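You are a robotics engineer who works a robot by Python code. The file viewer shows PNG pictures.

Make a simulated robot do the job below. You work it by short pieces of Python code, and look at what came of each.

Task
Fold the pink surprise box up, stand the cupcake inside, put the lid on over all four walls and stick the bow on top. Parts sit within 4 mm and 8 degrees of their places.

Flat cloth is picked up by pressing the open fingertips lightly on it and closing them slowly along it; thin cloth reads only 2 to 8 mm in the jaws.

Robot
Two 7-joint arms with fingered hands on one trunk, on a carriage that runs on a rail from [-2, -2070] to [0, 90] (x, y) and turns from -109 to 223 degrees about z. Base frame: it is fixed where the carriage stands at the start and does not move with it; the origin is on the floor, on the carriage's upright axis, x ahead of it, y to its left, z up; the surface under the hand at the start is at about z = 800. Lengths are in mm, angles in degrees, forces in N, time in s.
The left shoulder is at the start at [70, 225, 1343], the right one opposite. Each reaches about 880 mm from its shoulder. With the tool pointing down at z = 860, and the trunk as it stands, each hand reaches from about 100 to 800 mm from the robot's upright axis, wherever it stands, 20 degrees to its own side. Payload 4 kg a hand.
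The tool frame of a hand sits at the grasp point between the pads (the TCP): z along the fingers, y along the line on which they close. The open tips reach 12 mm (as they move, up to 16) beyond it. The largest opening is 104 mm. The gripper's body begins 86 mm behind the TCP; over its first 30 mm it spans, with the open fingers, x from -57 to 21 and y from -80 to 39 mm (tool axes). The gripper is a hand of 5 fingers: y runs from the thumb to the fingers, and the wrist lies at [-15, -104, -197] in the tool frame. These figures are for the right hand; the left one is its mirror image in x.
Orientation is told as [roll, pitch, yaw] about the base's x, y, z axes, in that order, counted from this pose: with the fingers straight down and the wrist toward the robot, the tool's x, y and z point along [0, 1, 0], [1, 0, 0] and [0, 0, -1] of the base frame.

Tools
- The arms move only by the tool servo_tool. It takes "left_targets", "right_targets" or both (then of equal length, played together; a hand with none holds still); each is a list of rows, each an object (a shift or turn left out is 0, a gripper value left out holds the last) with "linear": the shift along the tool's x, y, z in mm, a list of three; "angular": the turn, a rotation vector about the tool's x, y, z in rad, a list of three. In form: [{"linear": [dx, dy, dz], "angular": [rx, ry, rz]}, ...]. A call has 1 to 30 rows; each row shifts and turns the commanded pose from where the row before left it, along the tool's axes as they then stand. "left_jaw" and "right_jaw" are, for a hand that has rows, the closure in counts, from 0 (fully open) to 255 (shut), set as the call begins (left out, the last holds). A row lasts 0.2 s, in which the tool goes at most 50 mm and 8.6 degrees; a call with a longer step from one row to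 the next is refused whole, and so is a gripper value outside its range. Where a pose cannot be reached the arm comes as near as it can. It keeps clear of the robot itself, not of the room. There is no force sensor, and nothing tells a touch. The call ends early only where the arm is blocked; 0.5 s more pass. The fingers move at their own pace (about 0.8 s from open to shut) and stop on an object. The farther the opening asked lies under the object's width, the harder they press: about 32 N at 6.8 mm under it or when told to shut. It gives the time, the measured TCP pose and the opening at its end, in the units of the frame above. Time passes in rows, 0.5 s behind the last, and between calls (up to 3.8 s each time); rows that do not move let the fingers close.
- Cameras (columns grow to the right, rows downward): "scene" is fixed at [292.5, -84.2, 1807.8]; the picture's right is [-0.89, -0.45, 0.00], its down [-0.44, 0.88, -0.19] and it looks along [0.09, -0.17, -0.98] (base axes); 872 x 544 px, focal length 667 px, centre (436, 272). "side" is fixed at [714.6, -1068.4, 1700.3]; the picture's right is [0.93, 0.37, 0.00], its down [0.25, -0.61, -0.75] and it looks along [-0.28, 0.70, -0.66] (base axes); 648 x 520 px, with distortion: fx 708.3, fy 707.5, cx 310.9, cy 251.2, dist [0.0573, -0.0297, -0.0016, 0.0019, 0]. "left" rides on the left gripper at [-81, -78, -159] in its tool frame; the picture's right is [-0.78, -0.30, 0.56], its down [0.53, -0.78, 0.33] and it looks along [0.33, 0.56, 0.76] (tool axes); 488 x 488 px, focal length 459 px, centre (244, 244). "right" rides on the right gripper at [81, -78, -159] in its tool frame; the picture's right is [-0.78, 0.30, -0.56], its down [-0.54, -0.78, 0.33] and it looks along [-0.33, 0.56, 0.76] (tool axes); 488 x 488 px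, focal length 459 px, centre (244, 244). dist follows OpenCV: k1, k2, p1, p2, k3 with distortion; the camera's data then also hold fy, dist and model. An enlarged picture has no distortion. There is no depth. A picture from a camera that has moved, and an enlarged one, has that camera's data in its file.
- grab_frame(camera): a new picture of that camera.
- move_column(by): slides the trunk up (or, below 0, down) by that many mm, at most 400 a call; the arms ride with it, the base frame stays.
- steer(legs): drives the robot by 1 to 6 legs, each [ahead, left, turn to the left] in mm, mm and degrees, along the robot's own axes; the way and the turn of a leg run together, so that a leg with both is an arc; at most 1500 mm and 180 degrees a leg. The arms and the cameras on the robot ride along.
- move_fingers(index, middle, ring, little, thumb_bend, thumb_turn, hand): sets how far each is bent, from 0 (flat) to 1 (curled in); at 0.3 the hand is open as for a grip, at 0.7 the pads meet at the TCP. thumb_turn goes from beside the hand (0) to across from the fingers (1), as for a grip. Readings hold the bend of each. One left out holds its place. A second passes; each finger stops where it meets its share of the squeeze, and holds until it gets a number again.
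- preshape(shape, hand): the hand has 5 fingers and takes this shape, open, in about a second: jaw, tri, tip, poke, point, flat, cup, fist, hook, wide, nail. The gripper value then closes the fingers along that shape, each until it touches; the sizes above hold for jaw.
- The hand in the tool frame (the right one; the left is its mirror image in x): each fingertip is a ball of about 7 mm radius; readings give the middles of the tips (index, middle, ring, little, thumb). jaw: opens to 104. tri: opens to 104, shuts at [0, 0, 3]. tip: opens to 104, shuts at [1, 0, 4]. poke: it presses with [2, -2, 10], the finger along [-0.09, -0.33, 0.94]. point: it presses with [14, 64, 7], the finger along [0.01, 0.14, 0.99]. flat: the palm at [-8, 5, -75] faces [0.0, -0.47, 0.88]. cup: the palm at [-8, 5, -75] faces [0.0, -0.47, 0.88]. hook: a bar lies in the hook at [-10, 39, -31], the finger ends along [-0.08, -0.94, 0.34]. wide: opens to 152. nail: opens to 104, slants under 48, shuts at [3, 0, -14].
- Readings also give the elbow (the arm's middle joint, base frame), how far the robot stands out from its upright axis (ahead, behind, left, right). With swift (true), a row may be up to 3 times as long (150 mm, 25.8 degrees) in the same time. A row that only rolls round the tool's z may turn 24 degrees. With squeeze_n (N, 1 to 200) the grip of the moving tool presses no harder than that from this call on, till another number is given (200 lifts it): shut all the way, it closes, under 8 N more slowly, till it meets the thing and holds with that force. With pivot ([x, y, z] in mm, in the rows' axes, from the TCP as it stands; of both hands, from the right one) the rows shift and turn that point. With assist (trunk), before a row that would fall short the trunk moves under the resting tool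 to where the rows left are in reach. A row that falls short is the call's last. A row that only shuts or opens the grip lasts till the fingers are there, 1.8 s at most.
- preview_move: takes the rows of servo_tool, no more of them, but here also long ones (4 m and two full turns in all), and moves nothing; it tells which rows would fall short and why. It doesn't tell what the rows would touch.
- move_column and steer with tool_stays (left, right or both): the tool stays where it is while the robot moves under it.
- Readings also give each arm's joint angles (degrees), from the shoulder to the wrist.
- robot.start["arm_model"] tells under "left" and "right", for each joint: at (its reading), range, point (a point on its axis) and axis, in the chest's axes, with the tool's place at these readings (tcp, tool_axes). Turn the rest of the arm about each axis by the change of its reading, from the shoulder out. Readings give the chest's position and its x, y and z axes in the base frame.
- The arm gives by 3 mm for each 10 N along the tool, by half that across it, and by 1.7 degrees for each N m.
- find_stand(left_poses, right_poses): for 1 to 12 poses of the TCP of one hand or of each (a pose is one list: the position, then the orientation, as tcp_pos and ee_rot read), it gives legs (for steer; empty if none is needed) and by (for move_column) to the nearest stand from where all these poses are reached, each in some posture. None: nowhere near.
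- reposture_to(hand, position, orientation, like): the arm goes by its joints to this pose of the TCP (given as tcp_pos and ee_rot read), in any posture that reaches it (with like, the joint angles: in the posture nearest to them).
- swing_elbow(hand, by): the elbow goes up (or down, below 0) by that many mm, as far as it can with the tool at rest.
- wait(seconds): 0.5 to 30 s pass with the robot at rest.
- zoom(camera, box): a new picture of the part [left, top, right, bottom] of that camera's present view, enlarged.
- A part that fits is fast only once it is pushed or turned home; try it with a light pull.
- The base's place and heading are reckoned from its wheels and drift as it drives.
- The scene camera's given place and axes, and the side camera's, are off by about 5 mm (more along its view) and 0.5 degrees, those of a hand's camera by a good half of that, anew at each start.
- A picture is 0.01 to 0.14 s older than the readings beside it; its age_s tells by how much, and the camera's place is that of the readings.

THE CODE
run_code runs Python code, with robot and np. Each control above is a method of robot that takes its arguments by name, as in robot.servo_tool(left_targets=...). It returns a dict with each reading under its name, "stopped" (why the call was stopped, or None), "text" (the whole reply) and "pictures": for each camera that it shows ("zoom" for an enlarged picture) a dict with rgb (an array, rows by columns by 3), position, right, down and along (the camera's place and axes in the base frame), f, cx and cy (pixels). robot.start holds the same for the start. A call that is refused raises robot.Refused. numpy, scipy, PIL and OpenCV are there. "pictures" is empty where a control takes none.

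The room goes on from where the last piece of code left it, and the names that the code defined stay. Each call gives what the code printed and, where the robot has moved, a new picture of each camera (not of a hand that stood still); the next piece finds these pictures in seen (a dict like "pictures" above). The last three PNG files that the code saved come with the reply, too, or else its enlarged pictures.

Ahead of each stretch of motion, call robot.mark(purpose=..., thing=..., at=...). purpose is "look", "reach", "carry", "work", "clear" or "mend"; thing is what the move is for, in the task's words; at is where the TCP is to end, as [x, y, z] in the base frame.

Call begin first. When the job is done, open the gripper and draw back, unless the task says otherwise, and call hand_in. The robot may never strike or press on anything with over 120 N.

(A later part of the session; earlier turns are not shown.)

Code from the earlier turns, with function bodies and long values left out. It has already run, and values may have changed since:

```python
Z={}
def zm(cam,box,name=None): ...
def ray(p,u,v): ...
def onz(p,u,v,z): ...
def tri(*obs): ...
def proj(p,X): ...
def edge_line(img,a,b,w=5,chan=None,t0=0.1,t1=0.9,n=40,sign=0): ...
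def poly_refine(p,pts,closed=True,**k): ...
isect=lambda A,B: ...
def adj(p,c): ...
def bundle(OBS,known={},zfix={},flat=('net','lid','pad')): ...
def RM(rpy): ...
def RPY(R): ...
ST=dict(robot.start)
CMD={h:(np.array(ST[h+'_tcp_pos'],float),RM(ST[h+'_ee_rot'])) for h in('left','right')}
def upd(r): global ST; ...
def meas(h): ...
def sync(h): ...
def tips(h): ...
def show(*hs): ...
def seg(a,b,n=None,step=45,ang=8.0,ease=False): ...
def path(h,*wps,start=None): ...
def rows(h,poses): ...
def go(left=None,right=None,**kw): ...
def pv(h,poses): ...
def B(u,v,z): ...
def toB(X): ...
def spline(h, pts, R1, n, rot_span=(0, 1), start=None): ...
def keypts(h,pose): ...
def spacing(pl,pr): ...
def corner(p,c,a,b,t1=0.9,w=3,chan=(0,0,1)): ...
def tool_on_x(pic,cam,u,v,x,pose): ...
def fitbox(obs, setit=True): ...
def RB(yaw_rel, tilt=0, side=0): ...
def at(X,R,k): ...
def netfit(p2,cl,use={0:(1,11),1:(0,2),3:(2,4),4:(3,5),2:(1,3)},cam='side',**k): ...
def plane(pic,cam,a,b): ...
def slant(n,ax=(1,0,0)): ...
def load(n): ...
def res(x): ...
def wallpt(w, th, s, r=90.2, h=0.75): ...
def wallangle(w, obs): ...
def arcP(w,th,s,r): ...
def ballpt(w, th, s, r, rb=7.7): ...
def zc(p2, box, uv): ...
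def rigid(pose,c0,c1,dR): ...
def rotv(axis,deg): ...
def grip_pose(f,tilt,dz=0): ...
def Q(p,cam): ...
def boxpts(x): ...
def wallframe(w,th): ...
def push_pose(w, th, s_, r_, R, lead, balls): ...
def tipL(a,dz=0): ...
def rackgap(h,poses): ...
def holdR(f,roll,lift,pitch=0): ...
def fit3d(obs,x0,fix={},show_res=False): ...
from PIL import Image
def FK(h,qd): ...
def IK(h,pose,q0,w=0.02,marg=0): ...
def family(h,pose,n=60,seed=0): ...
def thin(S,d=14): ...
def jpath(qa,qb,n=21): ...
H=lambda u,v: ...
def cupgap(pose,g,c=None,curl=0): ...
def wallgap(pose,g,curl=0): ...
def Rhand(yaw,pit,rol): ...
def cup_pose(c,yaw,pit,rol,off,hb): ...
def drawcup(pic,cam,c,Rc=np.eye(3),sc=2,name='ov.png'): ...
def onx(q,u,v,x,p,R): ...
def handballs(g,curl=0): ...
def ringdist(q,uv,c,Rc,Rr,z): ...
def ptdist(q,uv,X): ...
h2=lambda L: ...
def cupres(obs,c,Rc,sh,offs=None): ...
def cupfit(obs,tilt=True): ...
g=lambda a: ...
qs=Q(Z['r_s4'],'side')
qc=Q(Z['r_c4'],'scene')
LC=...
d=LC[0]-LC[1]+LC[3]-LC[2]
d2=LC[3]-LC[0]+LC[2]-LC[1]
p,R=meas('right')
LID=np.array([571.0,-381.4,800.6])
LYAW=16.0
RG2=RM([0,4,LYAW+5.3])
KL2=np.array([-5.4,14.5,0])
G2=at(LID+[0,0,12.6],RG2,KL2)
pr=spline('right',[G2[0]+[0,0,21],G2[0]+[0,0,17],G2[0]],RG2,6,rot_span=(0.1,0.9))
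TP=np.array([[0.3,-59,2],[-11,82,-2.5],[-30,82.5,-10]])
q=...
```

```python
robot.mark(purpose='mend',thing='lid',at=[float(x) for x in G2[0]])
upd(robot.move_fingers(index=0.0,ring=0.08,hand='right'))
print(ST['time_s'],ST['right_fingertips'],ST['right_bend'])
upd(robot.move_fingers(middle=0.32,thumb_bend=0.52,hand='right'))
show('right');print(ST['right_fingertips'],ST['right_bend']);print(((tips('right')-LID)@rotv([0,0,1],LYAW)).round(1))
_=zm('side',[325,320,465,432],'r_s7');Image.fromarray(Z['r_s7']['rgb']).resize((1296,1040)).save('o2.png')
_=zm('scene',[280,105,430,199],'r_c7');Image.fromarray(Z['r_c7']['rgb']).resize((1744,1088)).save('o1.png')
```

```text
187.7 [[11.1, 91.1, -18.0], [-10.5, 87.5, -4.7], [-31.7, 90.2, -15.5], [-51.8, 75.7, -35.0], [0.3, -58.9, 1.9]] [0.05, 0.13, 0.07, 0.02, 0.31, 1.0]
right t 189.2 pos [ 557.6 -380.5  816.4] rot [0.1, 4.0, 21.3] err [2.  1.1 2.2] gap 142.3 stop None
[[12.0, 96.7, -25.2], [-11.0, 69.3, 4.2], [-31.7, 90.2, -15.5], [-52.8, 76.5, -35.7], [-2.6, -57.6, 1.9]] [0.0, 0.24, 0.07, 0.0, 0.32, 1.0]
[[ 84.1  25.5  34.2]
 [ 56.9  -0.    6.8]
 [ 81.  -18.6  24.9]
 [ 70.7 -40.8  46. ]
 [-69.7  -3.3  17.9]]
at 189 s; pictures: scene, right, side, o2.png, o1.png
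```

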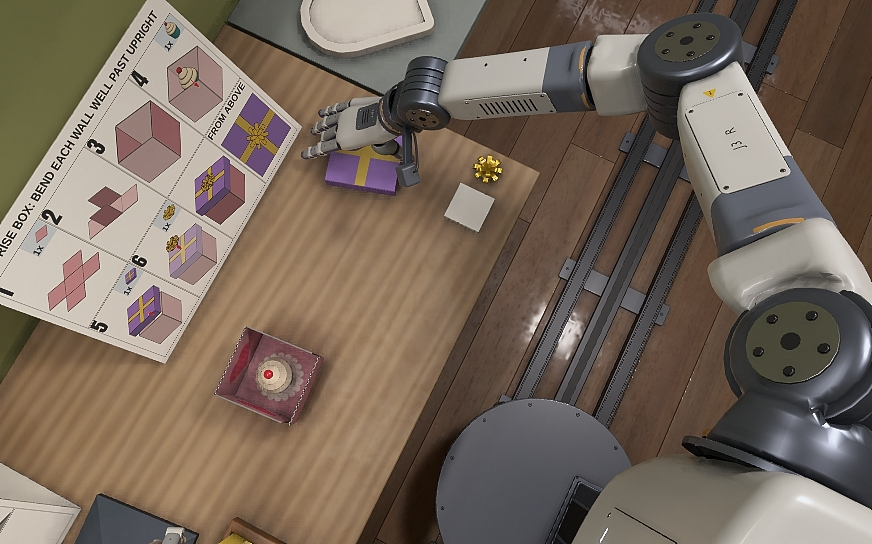

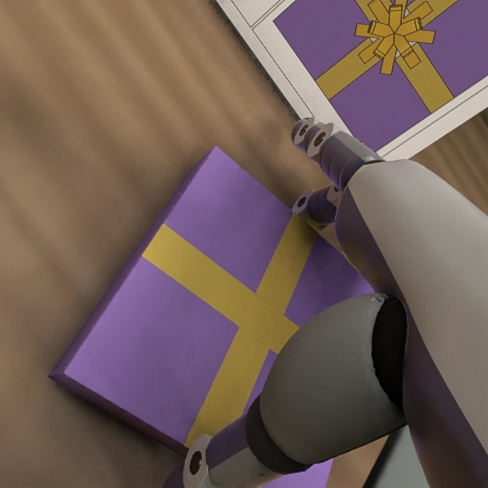

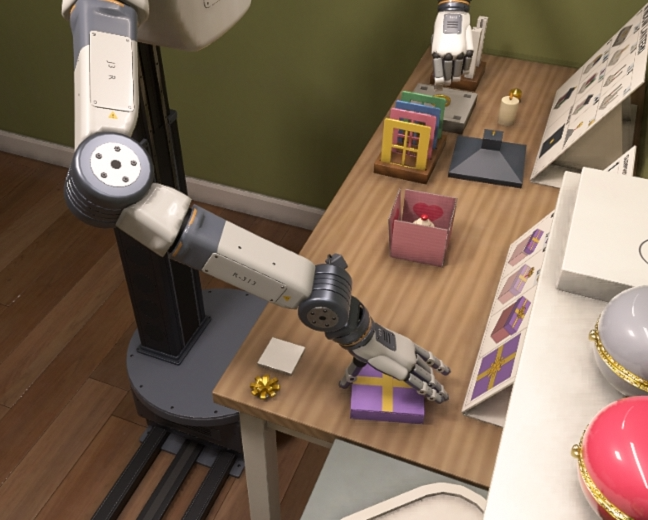

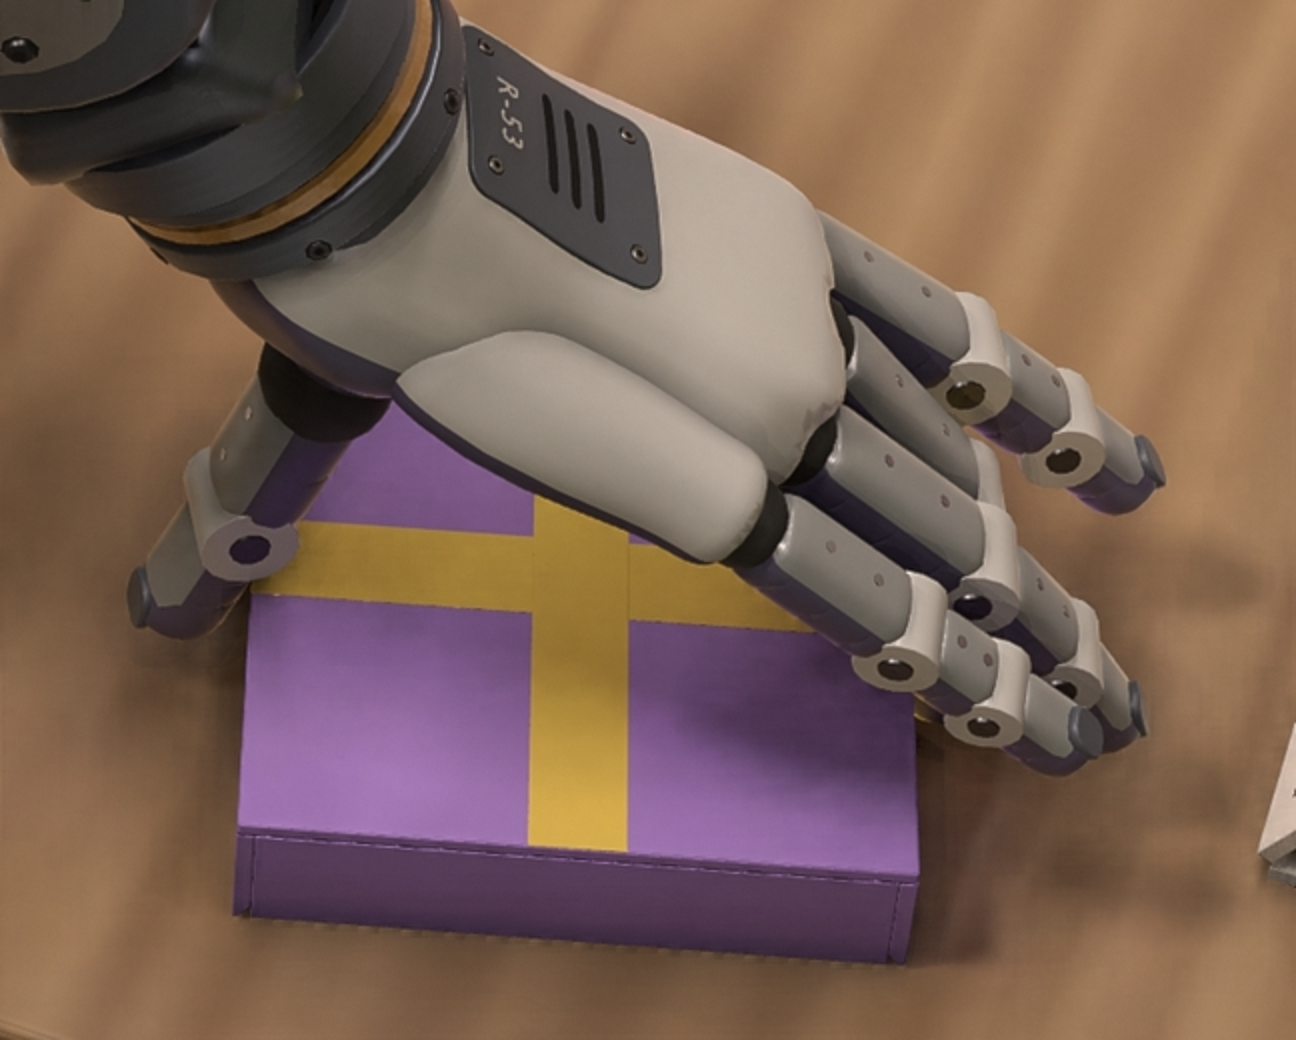

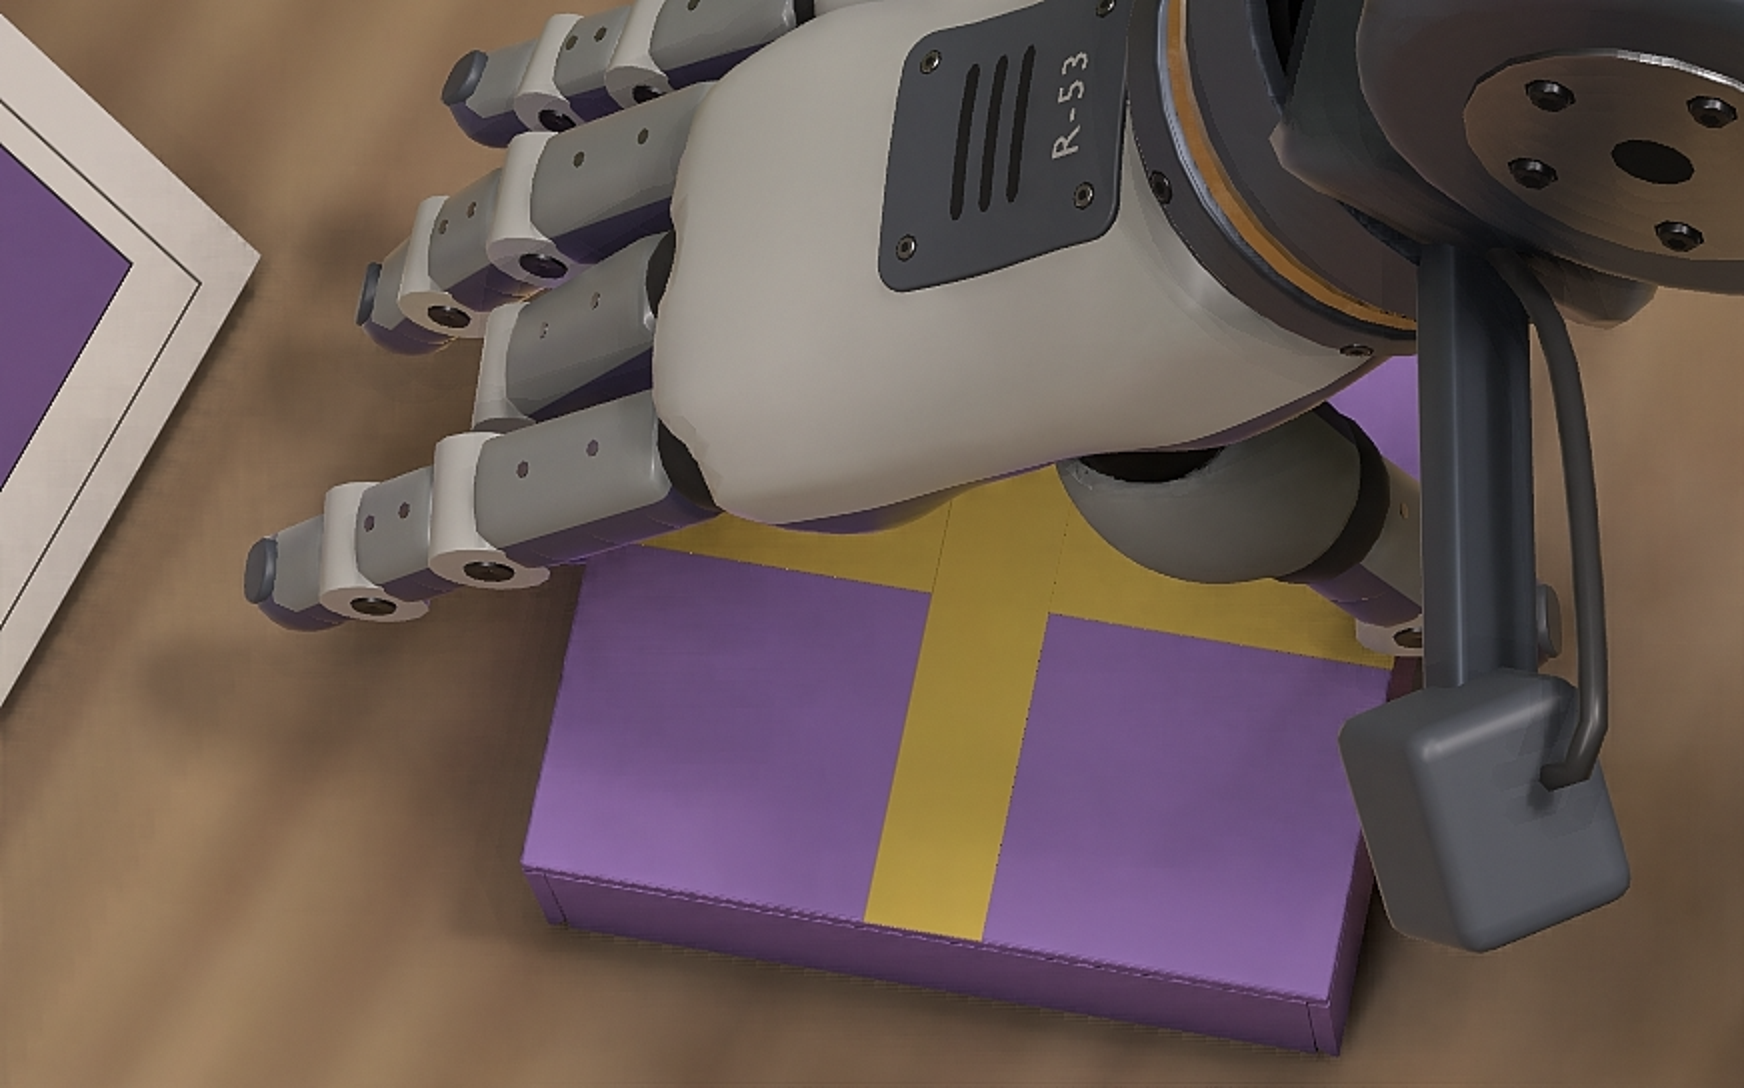

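```python
p,R=meas('right')
_=zm('right',[120,360,290,488],'t_r');Image.fromarray(Z['t_r']['rgb']).resize((976,976)).save('o3.png')
_=zm('right',[260,160,360,260],'m_r7');Image.fromarray(Z['m_r7']['rgb']).resize((976,976)).save('o1.png')
q=Q(Z['r_s7'],'side');qr=Q(seen['right'],'right')
print('thumb IP',onx(q,250/2,549/2,-11.5,p,R),onx(qr,196,461,7.5,p,R),'tip',onx(q,183/2,598/2,-2.6,p,R),'MCP',onx(q,325/2,385/2,-1,p,R))
q6=Q(Z['r_s6'],'side');p6,R6=np.array([555.2,-381,814.4]),RM([0.2,4.2,21.3])
print('before: IP',onx(q6,230/2,542/2,-9.2,p6,R6),'tip',onx(q6,168/2,588/2,0.3,p6,R6),'MCP',onx(q6,313/2,385/2,0,p6,R6))
print('middle DIP',onx(qr,302,204,-3,p,R))
print(ST['text'][:900])
```

```text
thumb IP [-11.5 -53.2 -20.8] [  7.5 -53.7 -18.7] tip [ -2.6 -61.5   4.2] MCP [ -1.  -43.7 -50.9]
before: IP [ -9.2 -54.  -21. ] tip [  0.3 -61.5   4. ] MCP [  0.  -43.3 -51.2]
middle DIP [ -3.   63.6 -16.6]
time_s: 189.2
left_tcp_pos: [471.3, 206.6, 1017.1]
left_ee_rot: [-0.1, 0.2, -74.9]
left_finger_gap: 27.9
left_shape: nail
left_bend: [0.71, 0.93, 0.95, 0.96, 0.5, 1.0]
left_fingertips: [[-2.2, 21.7, -13.9], [8.4, -3.2, -47.1], [24.2, -7.2, -55.4], [37.0, -8.1, -62.1], [-1.5, -21.8, -15.4]]
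left_joint angles: [114.7, 50.3, -147.7, 108.6, -39.4, 21.8, 114.6]
left_elbow: [282.6, 477.4, 1422.9]
right_tcp_pos: [557.6, -380.5, 816.4]
right_ee_rot: [0.1, 4.0, 21.3]
right_finger_gap: 142.3
right_shape: fingers
right_bend: [0.0, 0.24, 0.07, 0.0, 0.32, 1.0]
right_fingertips: [[12.0, 96.7, -25.2], [-11.0, 69.3, 4.2], [-31.7, 90.2, -15.5], [-52.8, 76.5, -35.7], [-2.6, -57.6, 1.9]]
right_joint angles: [39.3, 54.6, -69.6, 71.5, 74.4, -27.6, -7.9]
right_elbow: [207.0, -492.0, 1186.3]
trunk travel left (down, up): [-838.0, 102.0]
robot x, y, heading: [-1.2, -2.5, -0.1]
stands out: [663.0, 228.0, 562.0,
at 189 s; pictures: o3.png, o1.png
```

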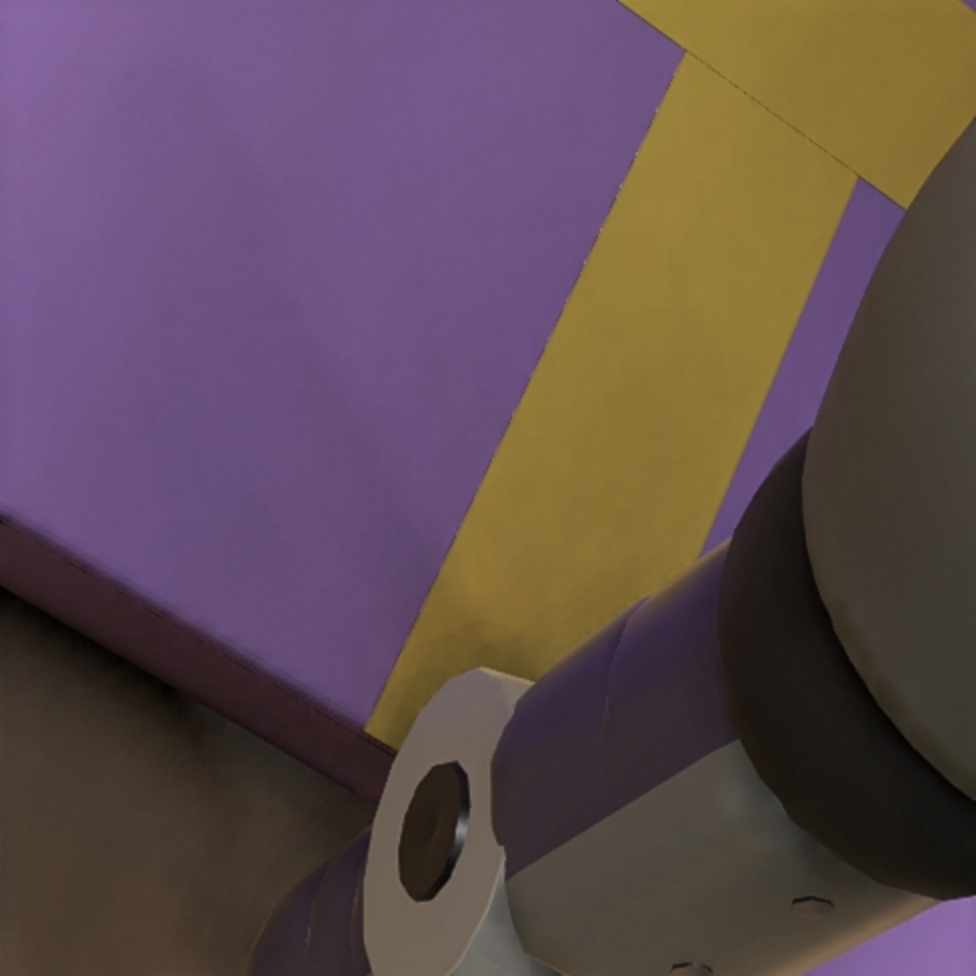

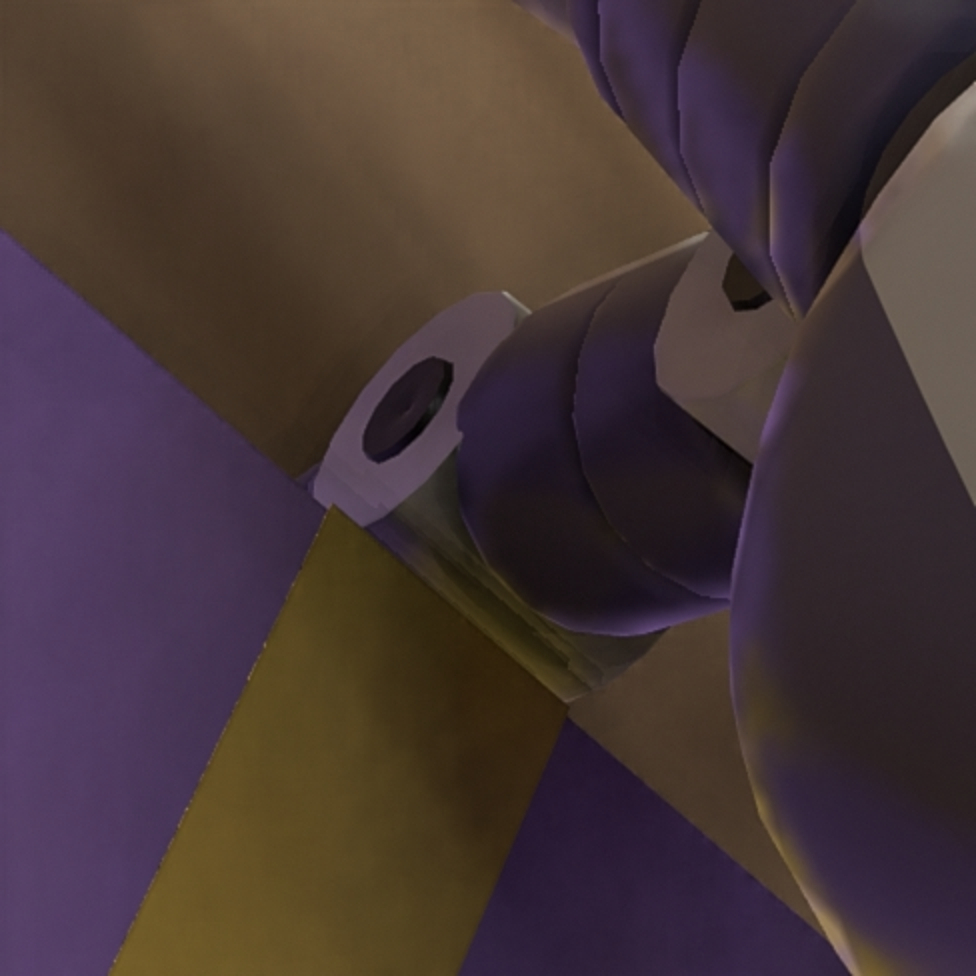

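```python
robot.mark(purpose='mend',thing='lid',at=[float(x) for x in G2[0]+[0,0,2]])
upd(robot.move_fingers(middle=0.18,hand='right'))
show('right');print(ST['right_fingertips'],ST['right_bend']);print(((tips('right')-LID)@rotv([0,0,1],LYAW)).round(1))
_=zm('side',[325,320,465,432],'r_s8');Image.fromarray(Z['r_s8']['rgb']).resize((1296,1040)).save('o2.png')
```

```text
right t 190.7 pos [ 555.2 -381.4  815. ] rot [0.1, 4.1, 21.3] err [-0.4  0.2  0.8] gap 141.8 stop None
[[11.3, 96.2, -24.1], [-11.5, 79.3, -0.1], [-31.7, 90.2, -15.5], [-51.5, 76.5, -36.2], [-1.6, -58.4, 2.9]] [0.0, 0.18, 0.07, 0.0, 0.32, 1.0]
[[ 81.   24.6  31.6]
 [ 64.6   0.2   8.8]
 [ 78.4 -18.8  23.4]
 [ 68.1 -39.7  44.9]
 [-73.2  -2.6  15.7]]
at 191 s; pictures: scene, side, o2.png
```

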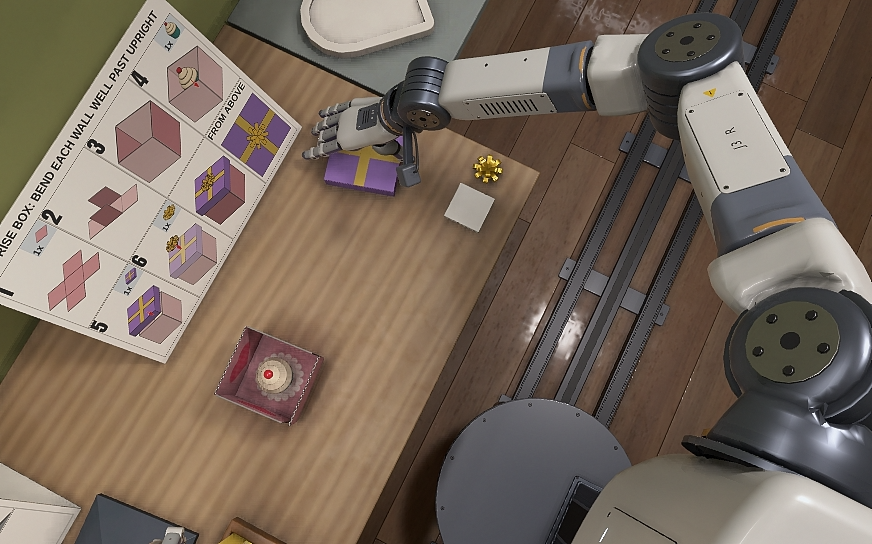

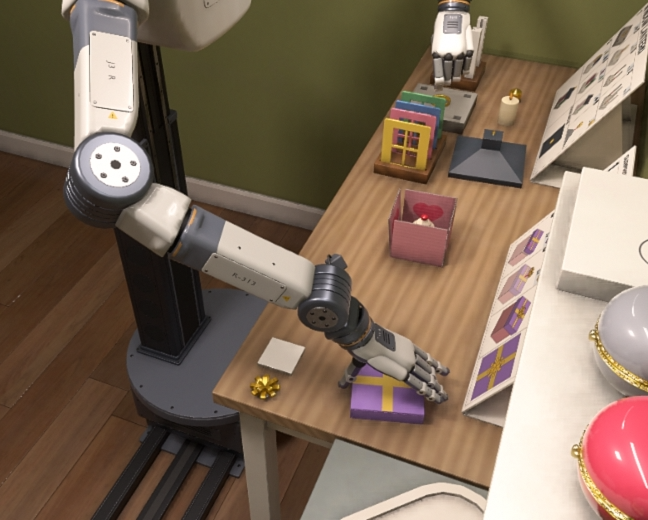

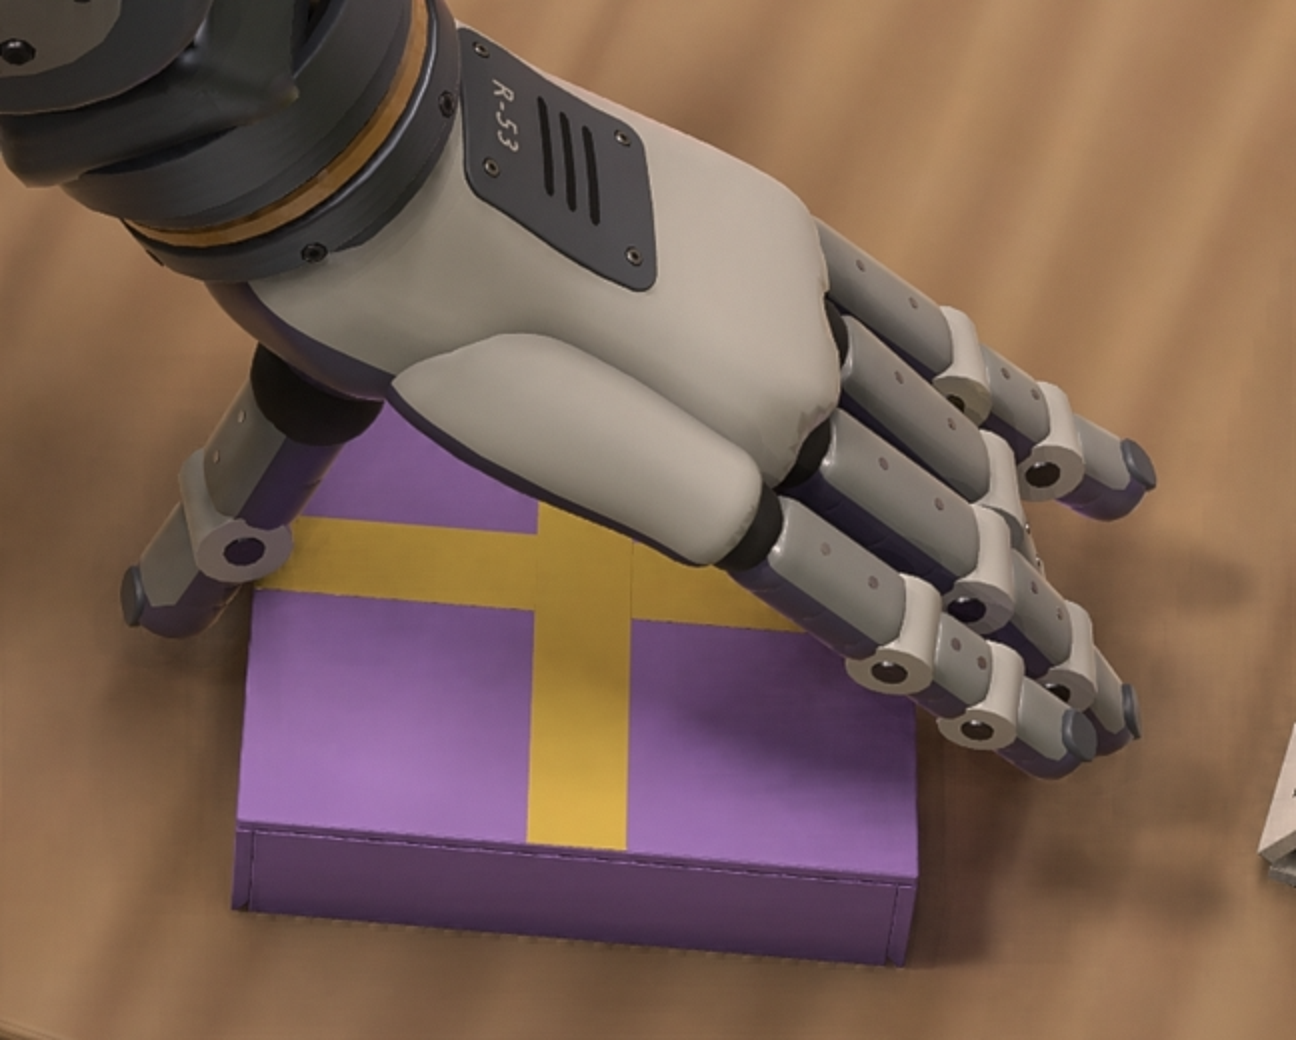

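```python
go(right=[(CMD['right'][0]+[0,0,0.8],RG2)],squeeze_n=5)
upd(robot.move_fingers(thumb_bend=0.52,hand='right'))
show('right');print(ST['right_fingertips'],ST['right_bend']);print(((tips('right')-LID)@rotv([0,0,1],LYAW)).round(1))
_=zm('side',[325,320,465,432],'r_s9');Image.fromarray(Z['r_s9']['rgb']).resize((1296,1040)).save('o2.png')
_=zm('right',[140,160,400,488],'r_r9');Image.fromarray(Z['r_r9']['rgb']).resize((976,976)).save('o1.png')
```

```text
right t 191.0 pos [ 555.3 -381.4  815.1] rot [0.1, 4.1, 21.3] err [-0.3  0.2  0.1] gap 143.8 stop None
right t 192.3 pos [ 555.2 -381.4  815.1] rot [0.1, 4.1, 21.3] err [-0.4  0.2  0.1] gap 139.5 stop None
[[12.2, 95.4, -21.7], [-10.9, 79.3, -1.0], [-31.7, 90.2, -15.5], [-51.5, 76.5, -36.2], [-2.4, -56.9, 2.0]] [0.0, 0.18, 0.07, 0.0, 0.32, 1.0]
[[ 80.   25.4  29.3]
 [ 64.6   0.8   9.8]
 [ 78.4 -18.8  23.5]
 [ 68.1 -39.7  45. ]
 [-71.6  -3.3  16.6]]
at 192 s; pictures: scene, side, o2.png, o1.png
```

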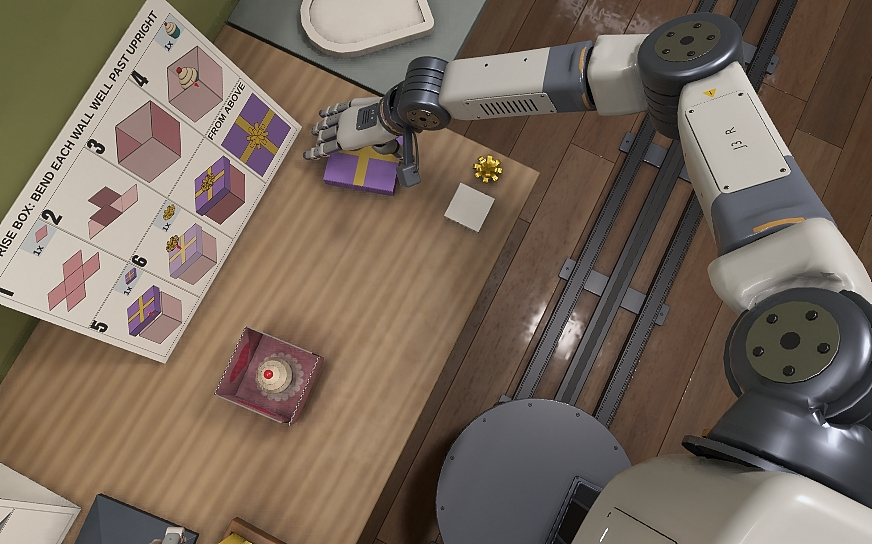

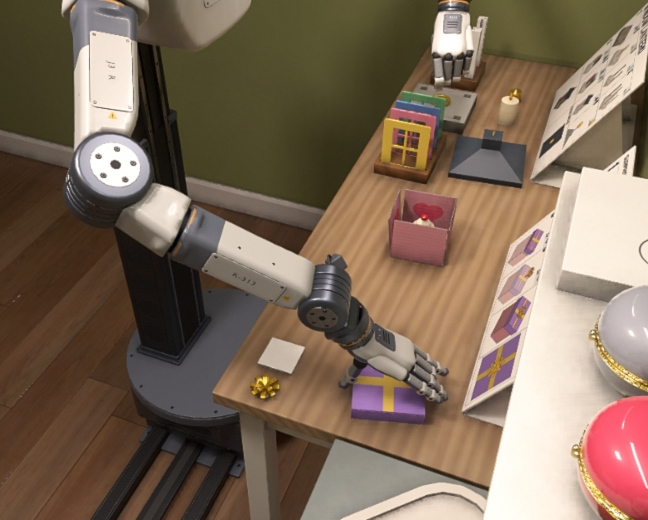

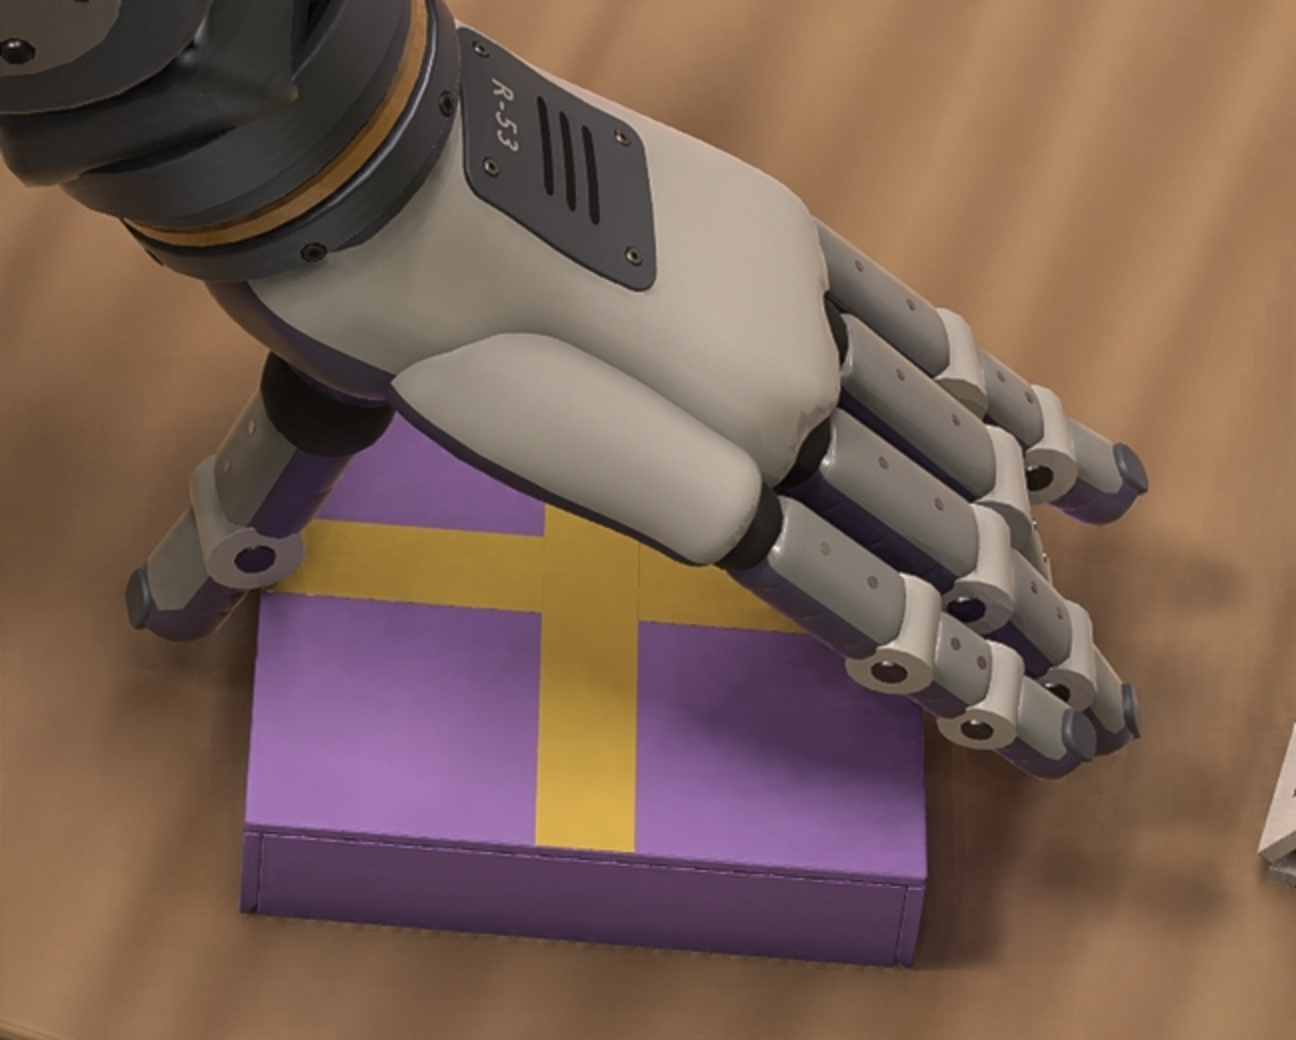

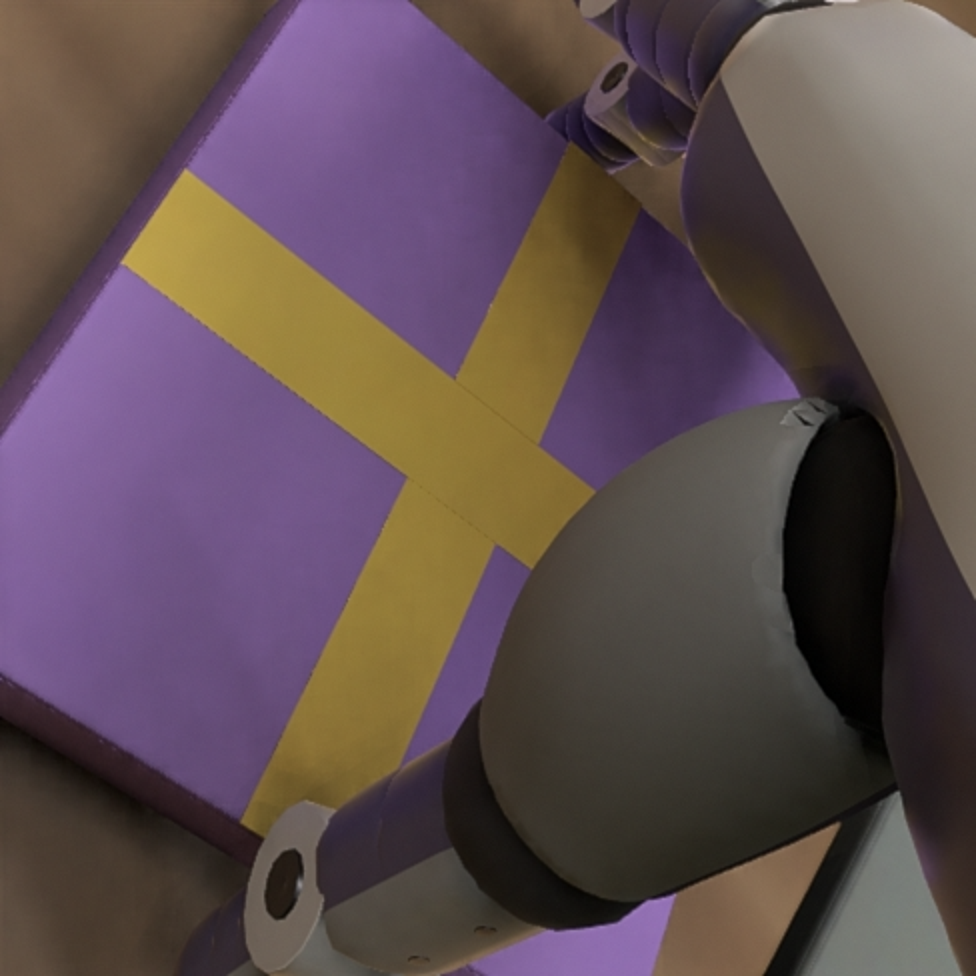

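```python
uL=np.array([np.cos(np.radians(LYAW)),np.sin(np.radians(LYAW)),0]);vL=np.cross([0,0,1],uL)
e=CMD['right'][0]-uL*10.5+vL*0.5
robot.mark(purpose='mend',thing='lid',at=[float(x) for x in e])
go(right=path('right',(e,RG2,dict(n=3,ease=True))))
print(ST['right_fingertips'],ST['right_bend']);print(((tips('right')-LID)@rotv([0,0,1],LYAW)).round(1))
_=zm('side',[325,320,465,432],'r_s10');Image.fromarray(Z['r_s10']['rgb']).resize((1296,1040)).save('o2.png')
```

```text
right t 193.5 pos [ 545.2 -383.4  816.2] rot [0.1, 4.0, 21.3] err [-0.1  0.6  1.2] gap 137.3 stop None
[[11.2, 92.0, -20.3], [-10.9, 79.3, -1.0], [-31.7, 90.2, -15.5], [-51.5, 76.5, -36.2], [-2.0, -58.1, 2.1]] [0.02, 0.18, 0.07, 0.0, 0.32, 1.0]
[[ 66.4  24.9  29.5]
 [ 54.5   1.6  11. ]
 [ 68.2 -18.   24.7]
 [ 57.9 -38.9  46.3]
 [-83.   -2.2  17.6]]
at 193 s; pictures: scene, right, side, o2.png
```

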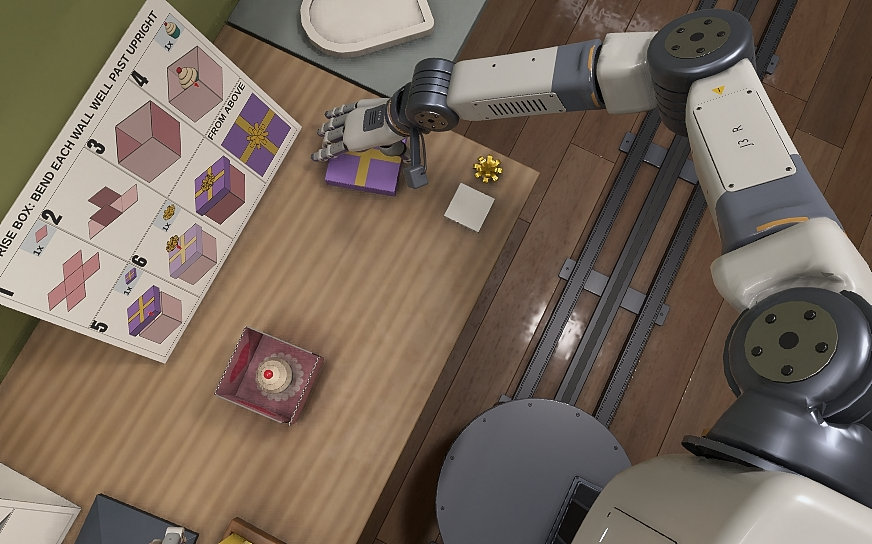

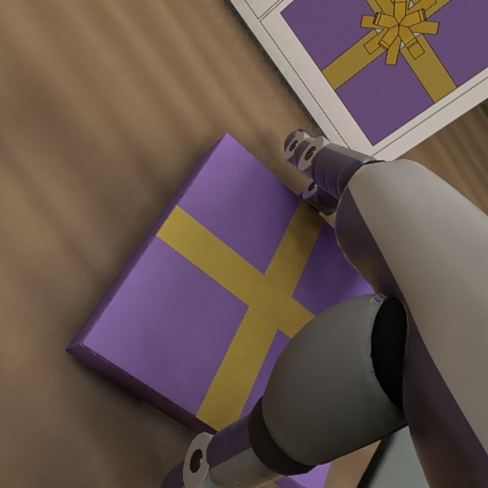

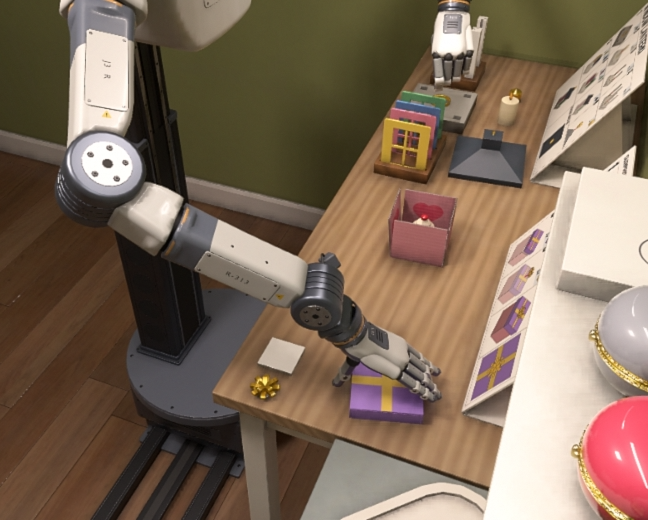

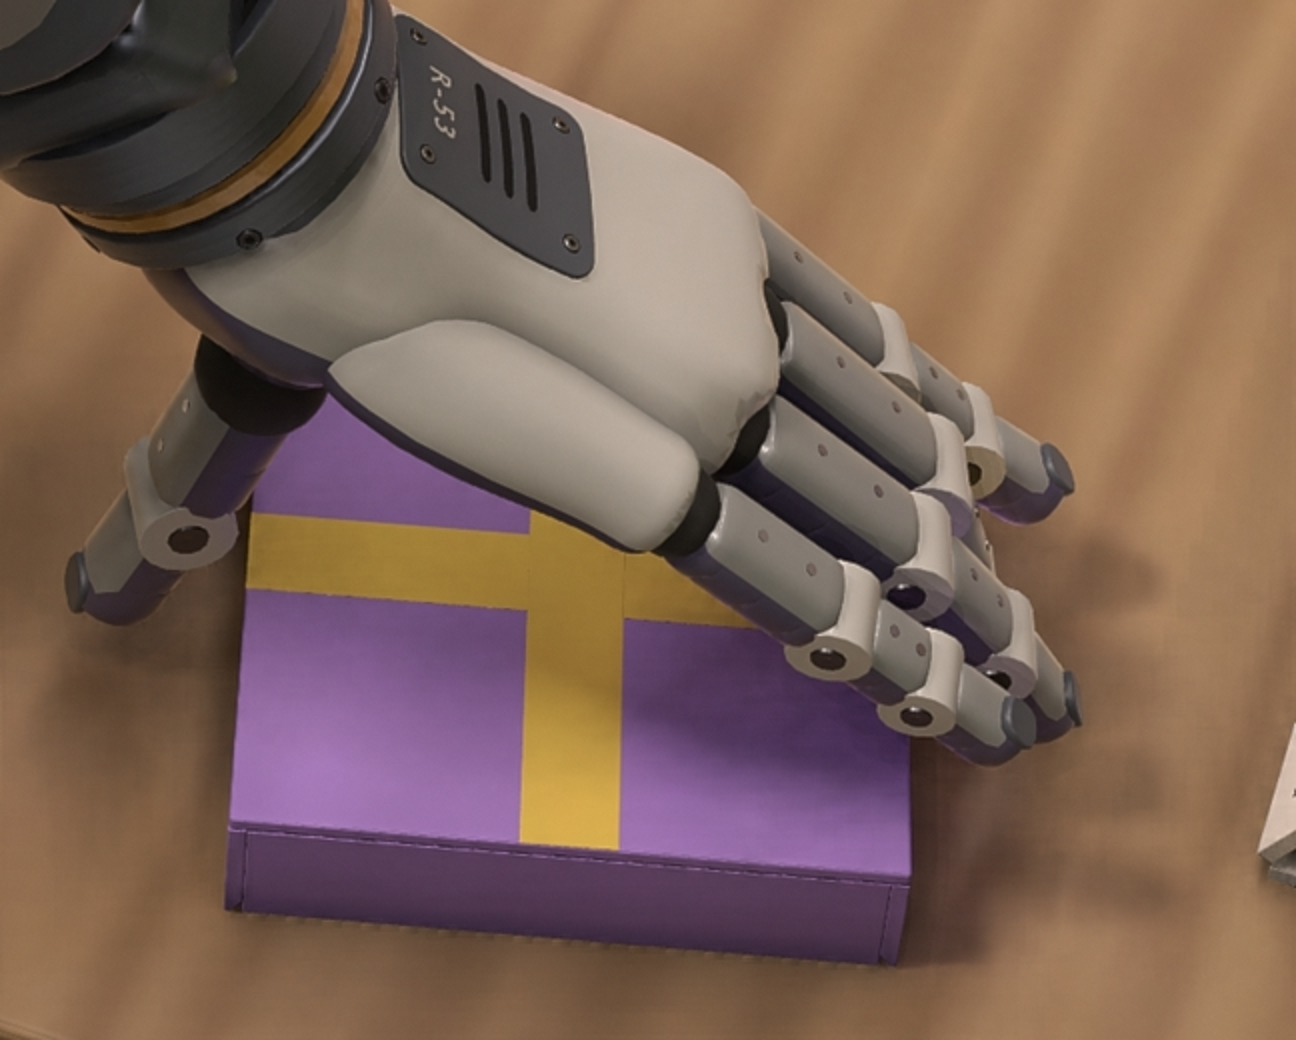

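```python
upd(robot.move_fingers(thumb_bend=0.56,hand='right'))
show('right');print(ST['right_fingertips'],ST['right_bend']);print(((tips('right')-LID)@rotv([0,0,1],LYAW)).round(1))
_=zm('side',[325,320,465,432],'r_s11');Image.fromarray(Z['r_s11']['rgb']).resize((1296,1040)).save('o2.png')
```

```text
right t 194.8 pos [ 545.1 -383.4  816.1] rot [0.1, 4.0, 21.3] err [-0.2  0.6  1.1] gap 134.5 stop None
[[11.5, 93.0, -22.1], [-10.9, 79.3, -1.0], [-31.7, 90.2, -15.5], [-51.5, 76.5, -36.2], [-3.1, -53.3, 3.0]] [0.01, 0.18, 0.07, 0.0, 0.32, 1.0]
[[ 67.4  25.3  31.1]
 [ 54.4   1.7  10.9]
 [ 68.2 -18.   24.6]
 [ 57.8 -38.8  46.2]
 [-78.3  -2.8  16.2]]
at 195 s; pictures: scene, side, o2.png
```

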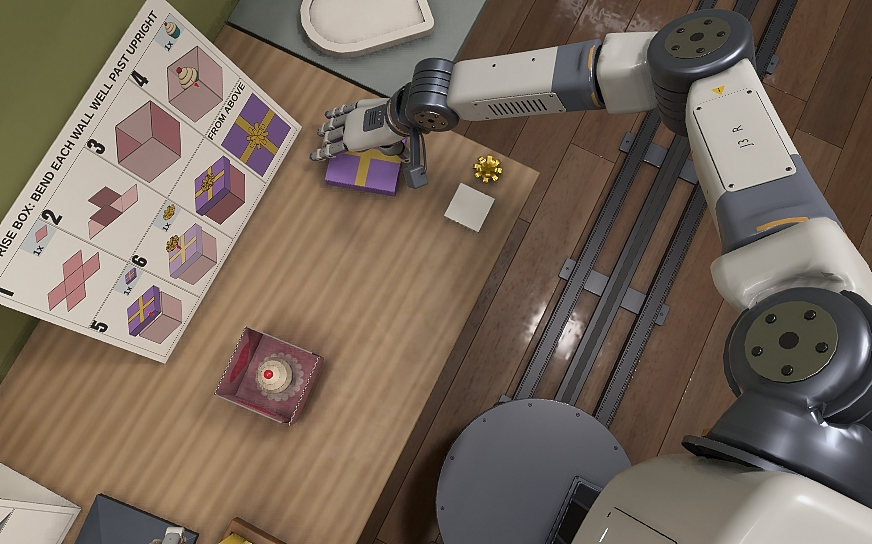

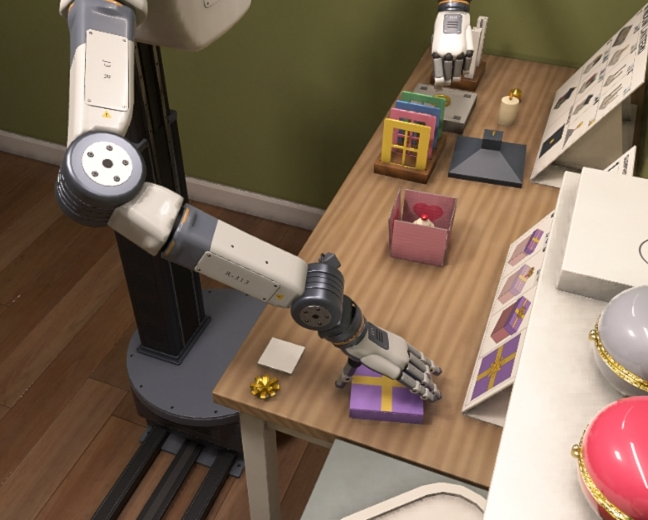

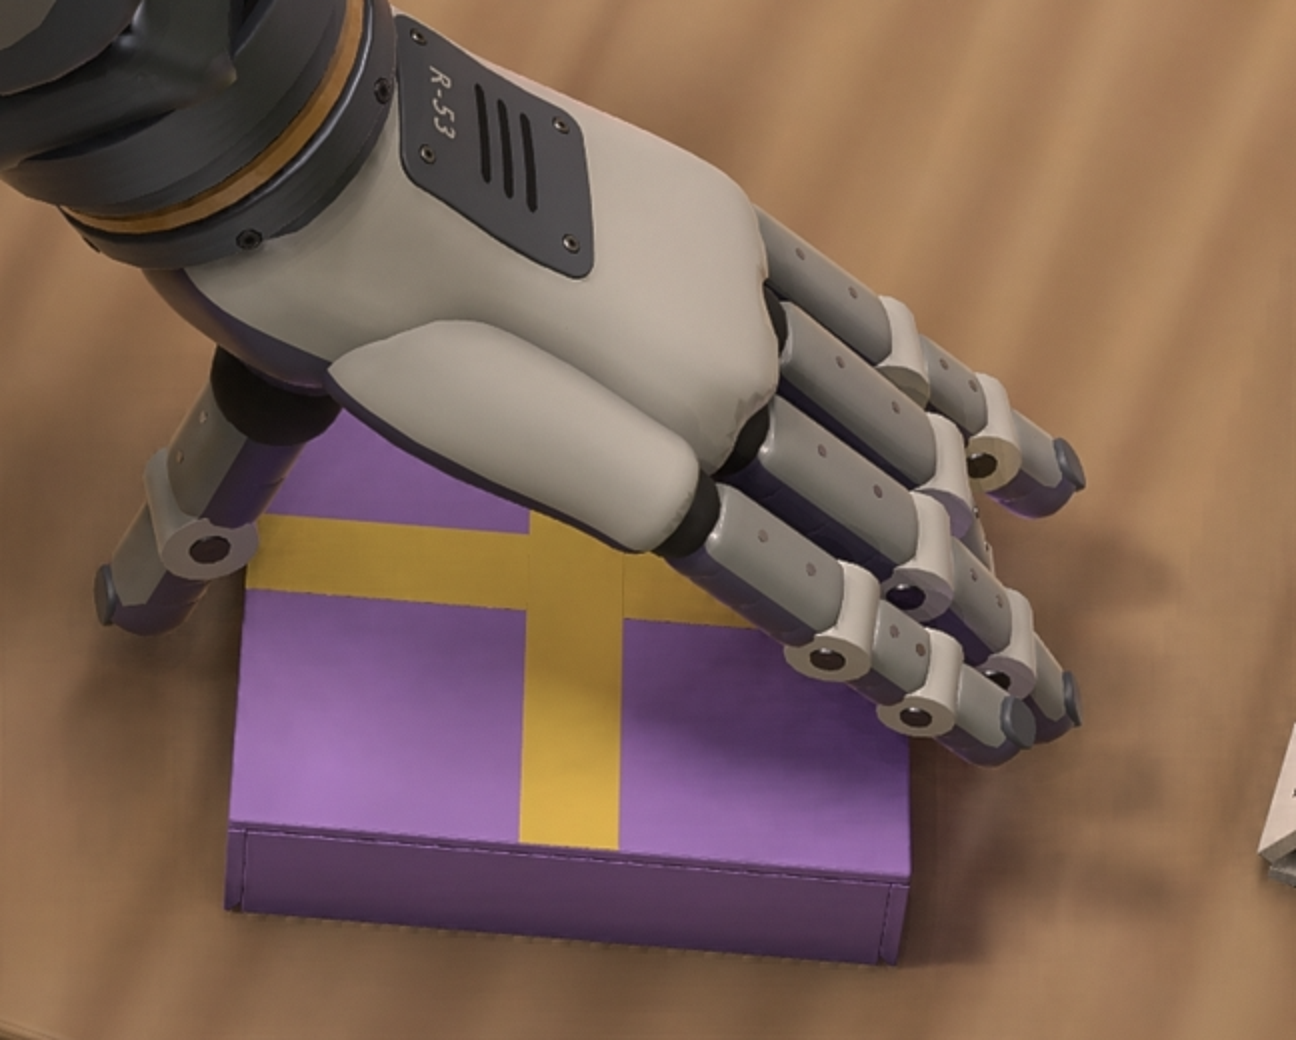

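```python
go(right=[CMD['right']],squeeze_n=14)
print(ST['right_fingertips'],ST['right_bend'])
upd(robot.move_fingers(thumb_bend=0.46,hand='right'))
show('right');print(ST['right_fingertips'],ST['right_bend']);print(((tips('right')-LID)@rotv([0,0,1],LYAW)).round(1))
_=zm('side',[325,320,465,432],'r_s12');Image.fromarray(Z['r_s12']['rgb']).resize((1296,1040)).save('o2.png')
```

```text
right t 195.6 pos [ 545.  -383.4  816.1] rot [0.1, 4.0, 21.3] err [-0.3  0.6  1.1] gap 133.1 stop None
[[11.8, 96.7, -23.5], [-10.9, 79.3, -1.0], [-31.4, 89.1, -16.1], [-51.5, 76.5, -36.2], [-3.3, -48.1, 3.8]] [0.0, 0.18, 0.08, 0.0, 0.21, 1.0]
right t 196.9 pos [ 545.1 -383.5  816.1] rot [0.1, 4.1, 21.3] err [-0.2  0.5  1.1] gap 140.0 stop None
[[10.7, 95.8, -24.5], [-10.9, 79.3, -1.0], [-31.4, 89.1, -16.1], [-51.5, 76.5, -36.2], [-2.9, -56.1, 2.0]] [0.0, 0.18, 0.08, 0.0, 0.32, 1.0]
[[ 70.4  24.7  33.1]
 [ 54.4   1.6  10.8]
 [ 67.1 -17.9  25.1]
 [ 57.8 -38.9  46. ]
 [-81.1  -2.9  17.5]]
at 197 s; pictures: scene, right, side, o2.png
```

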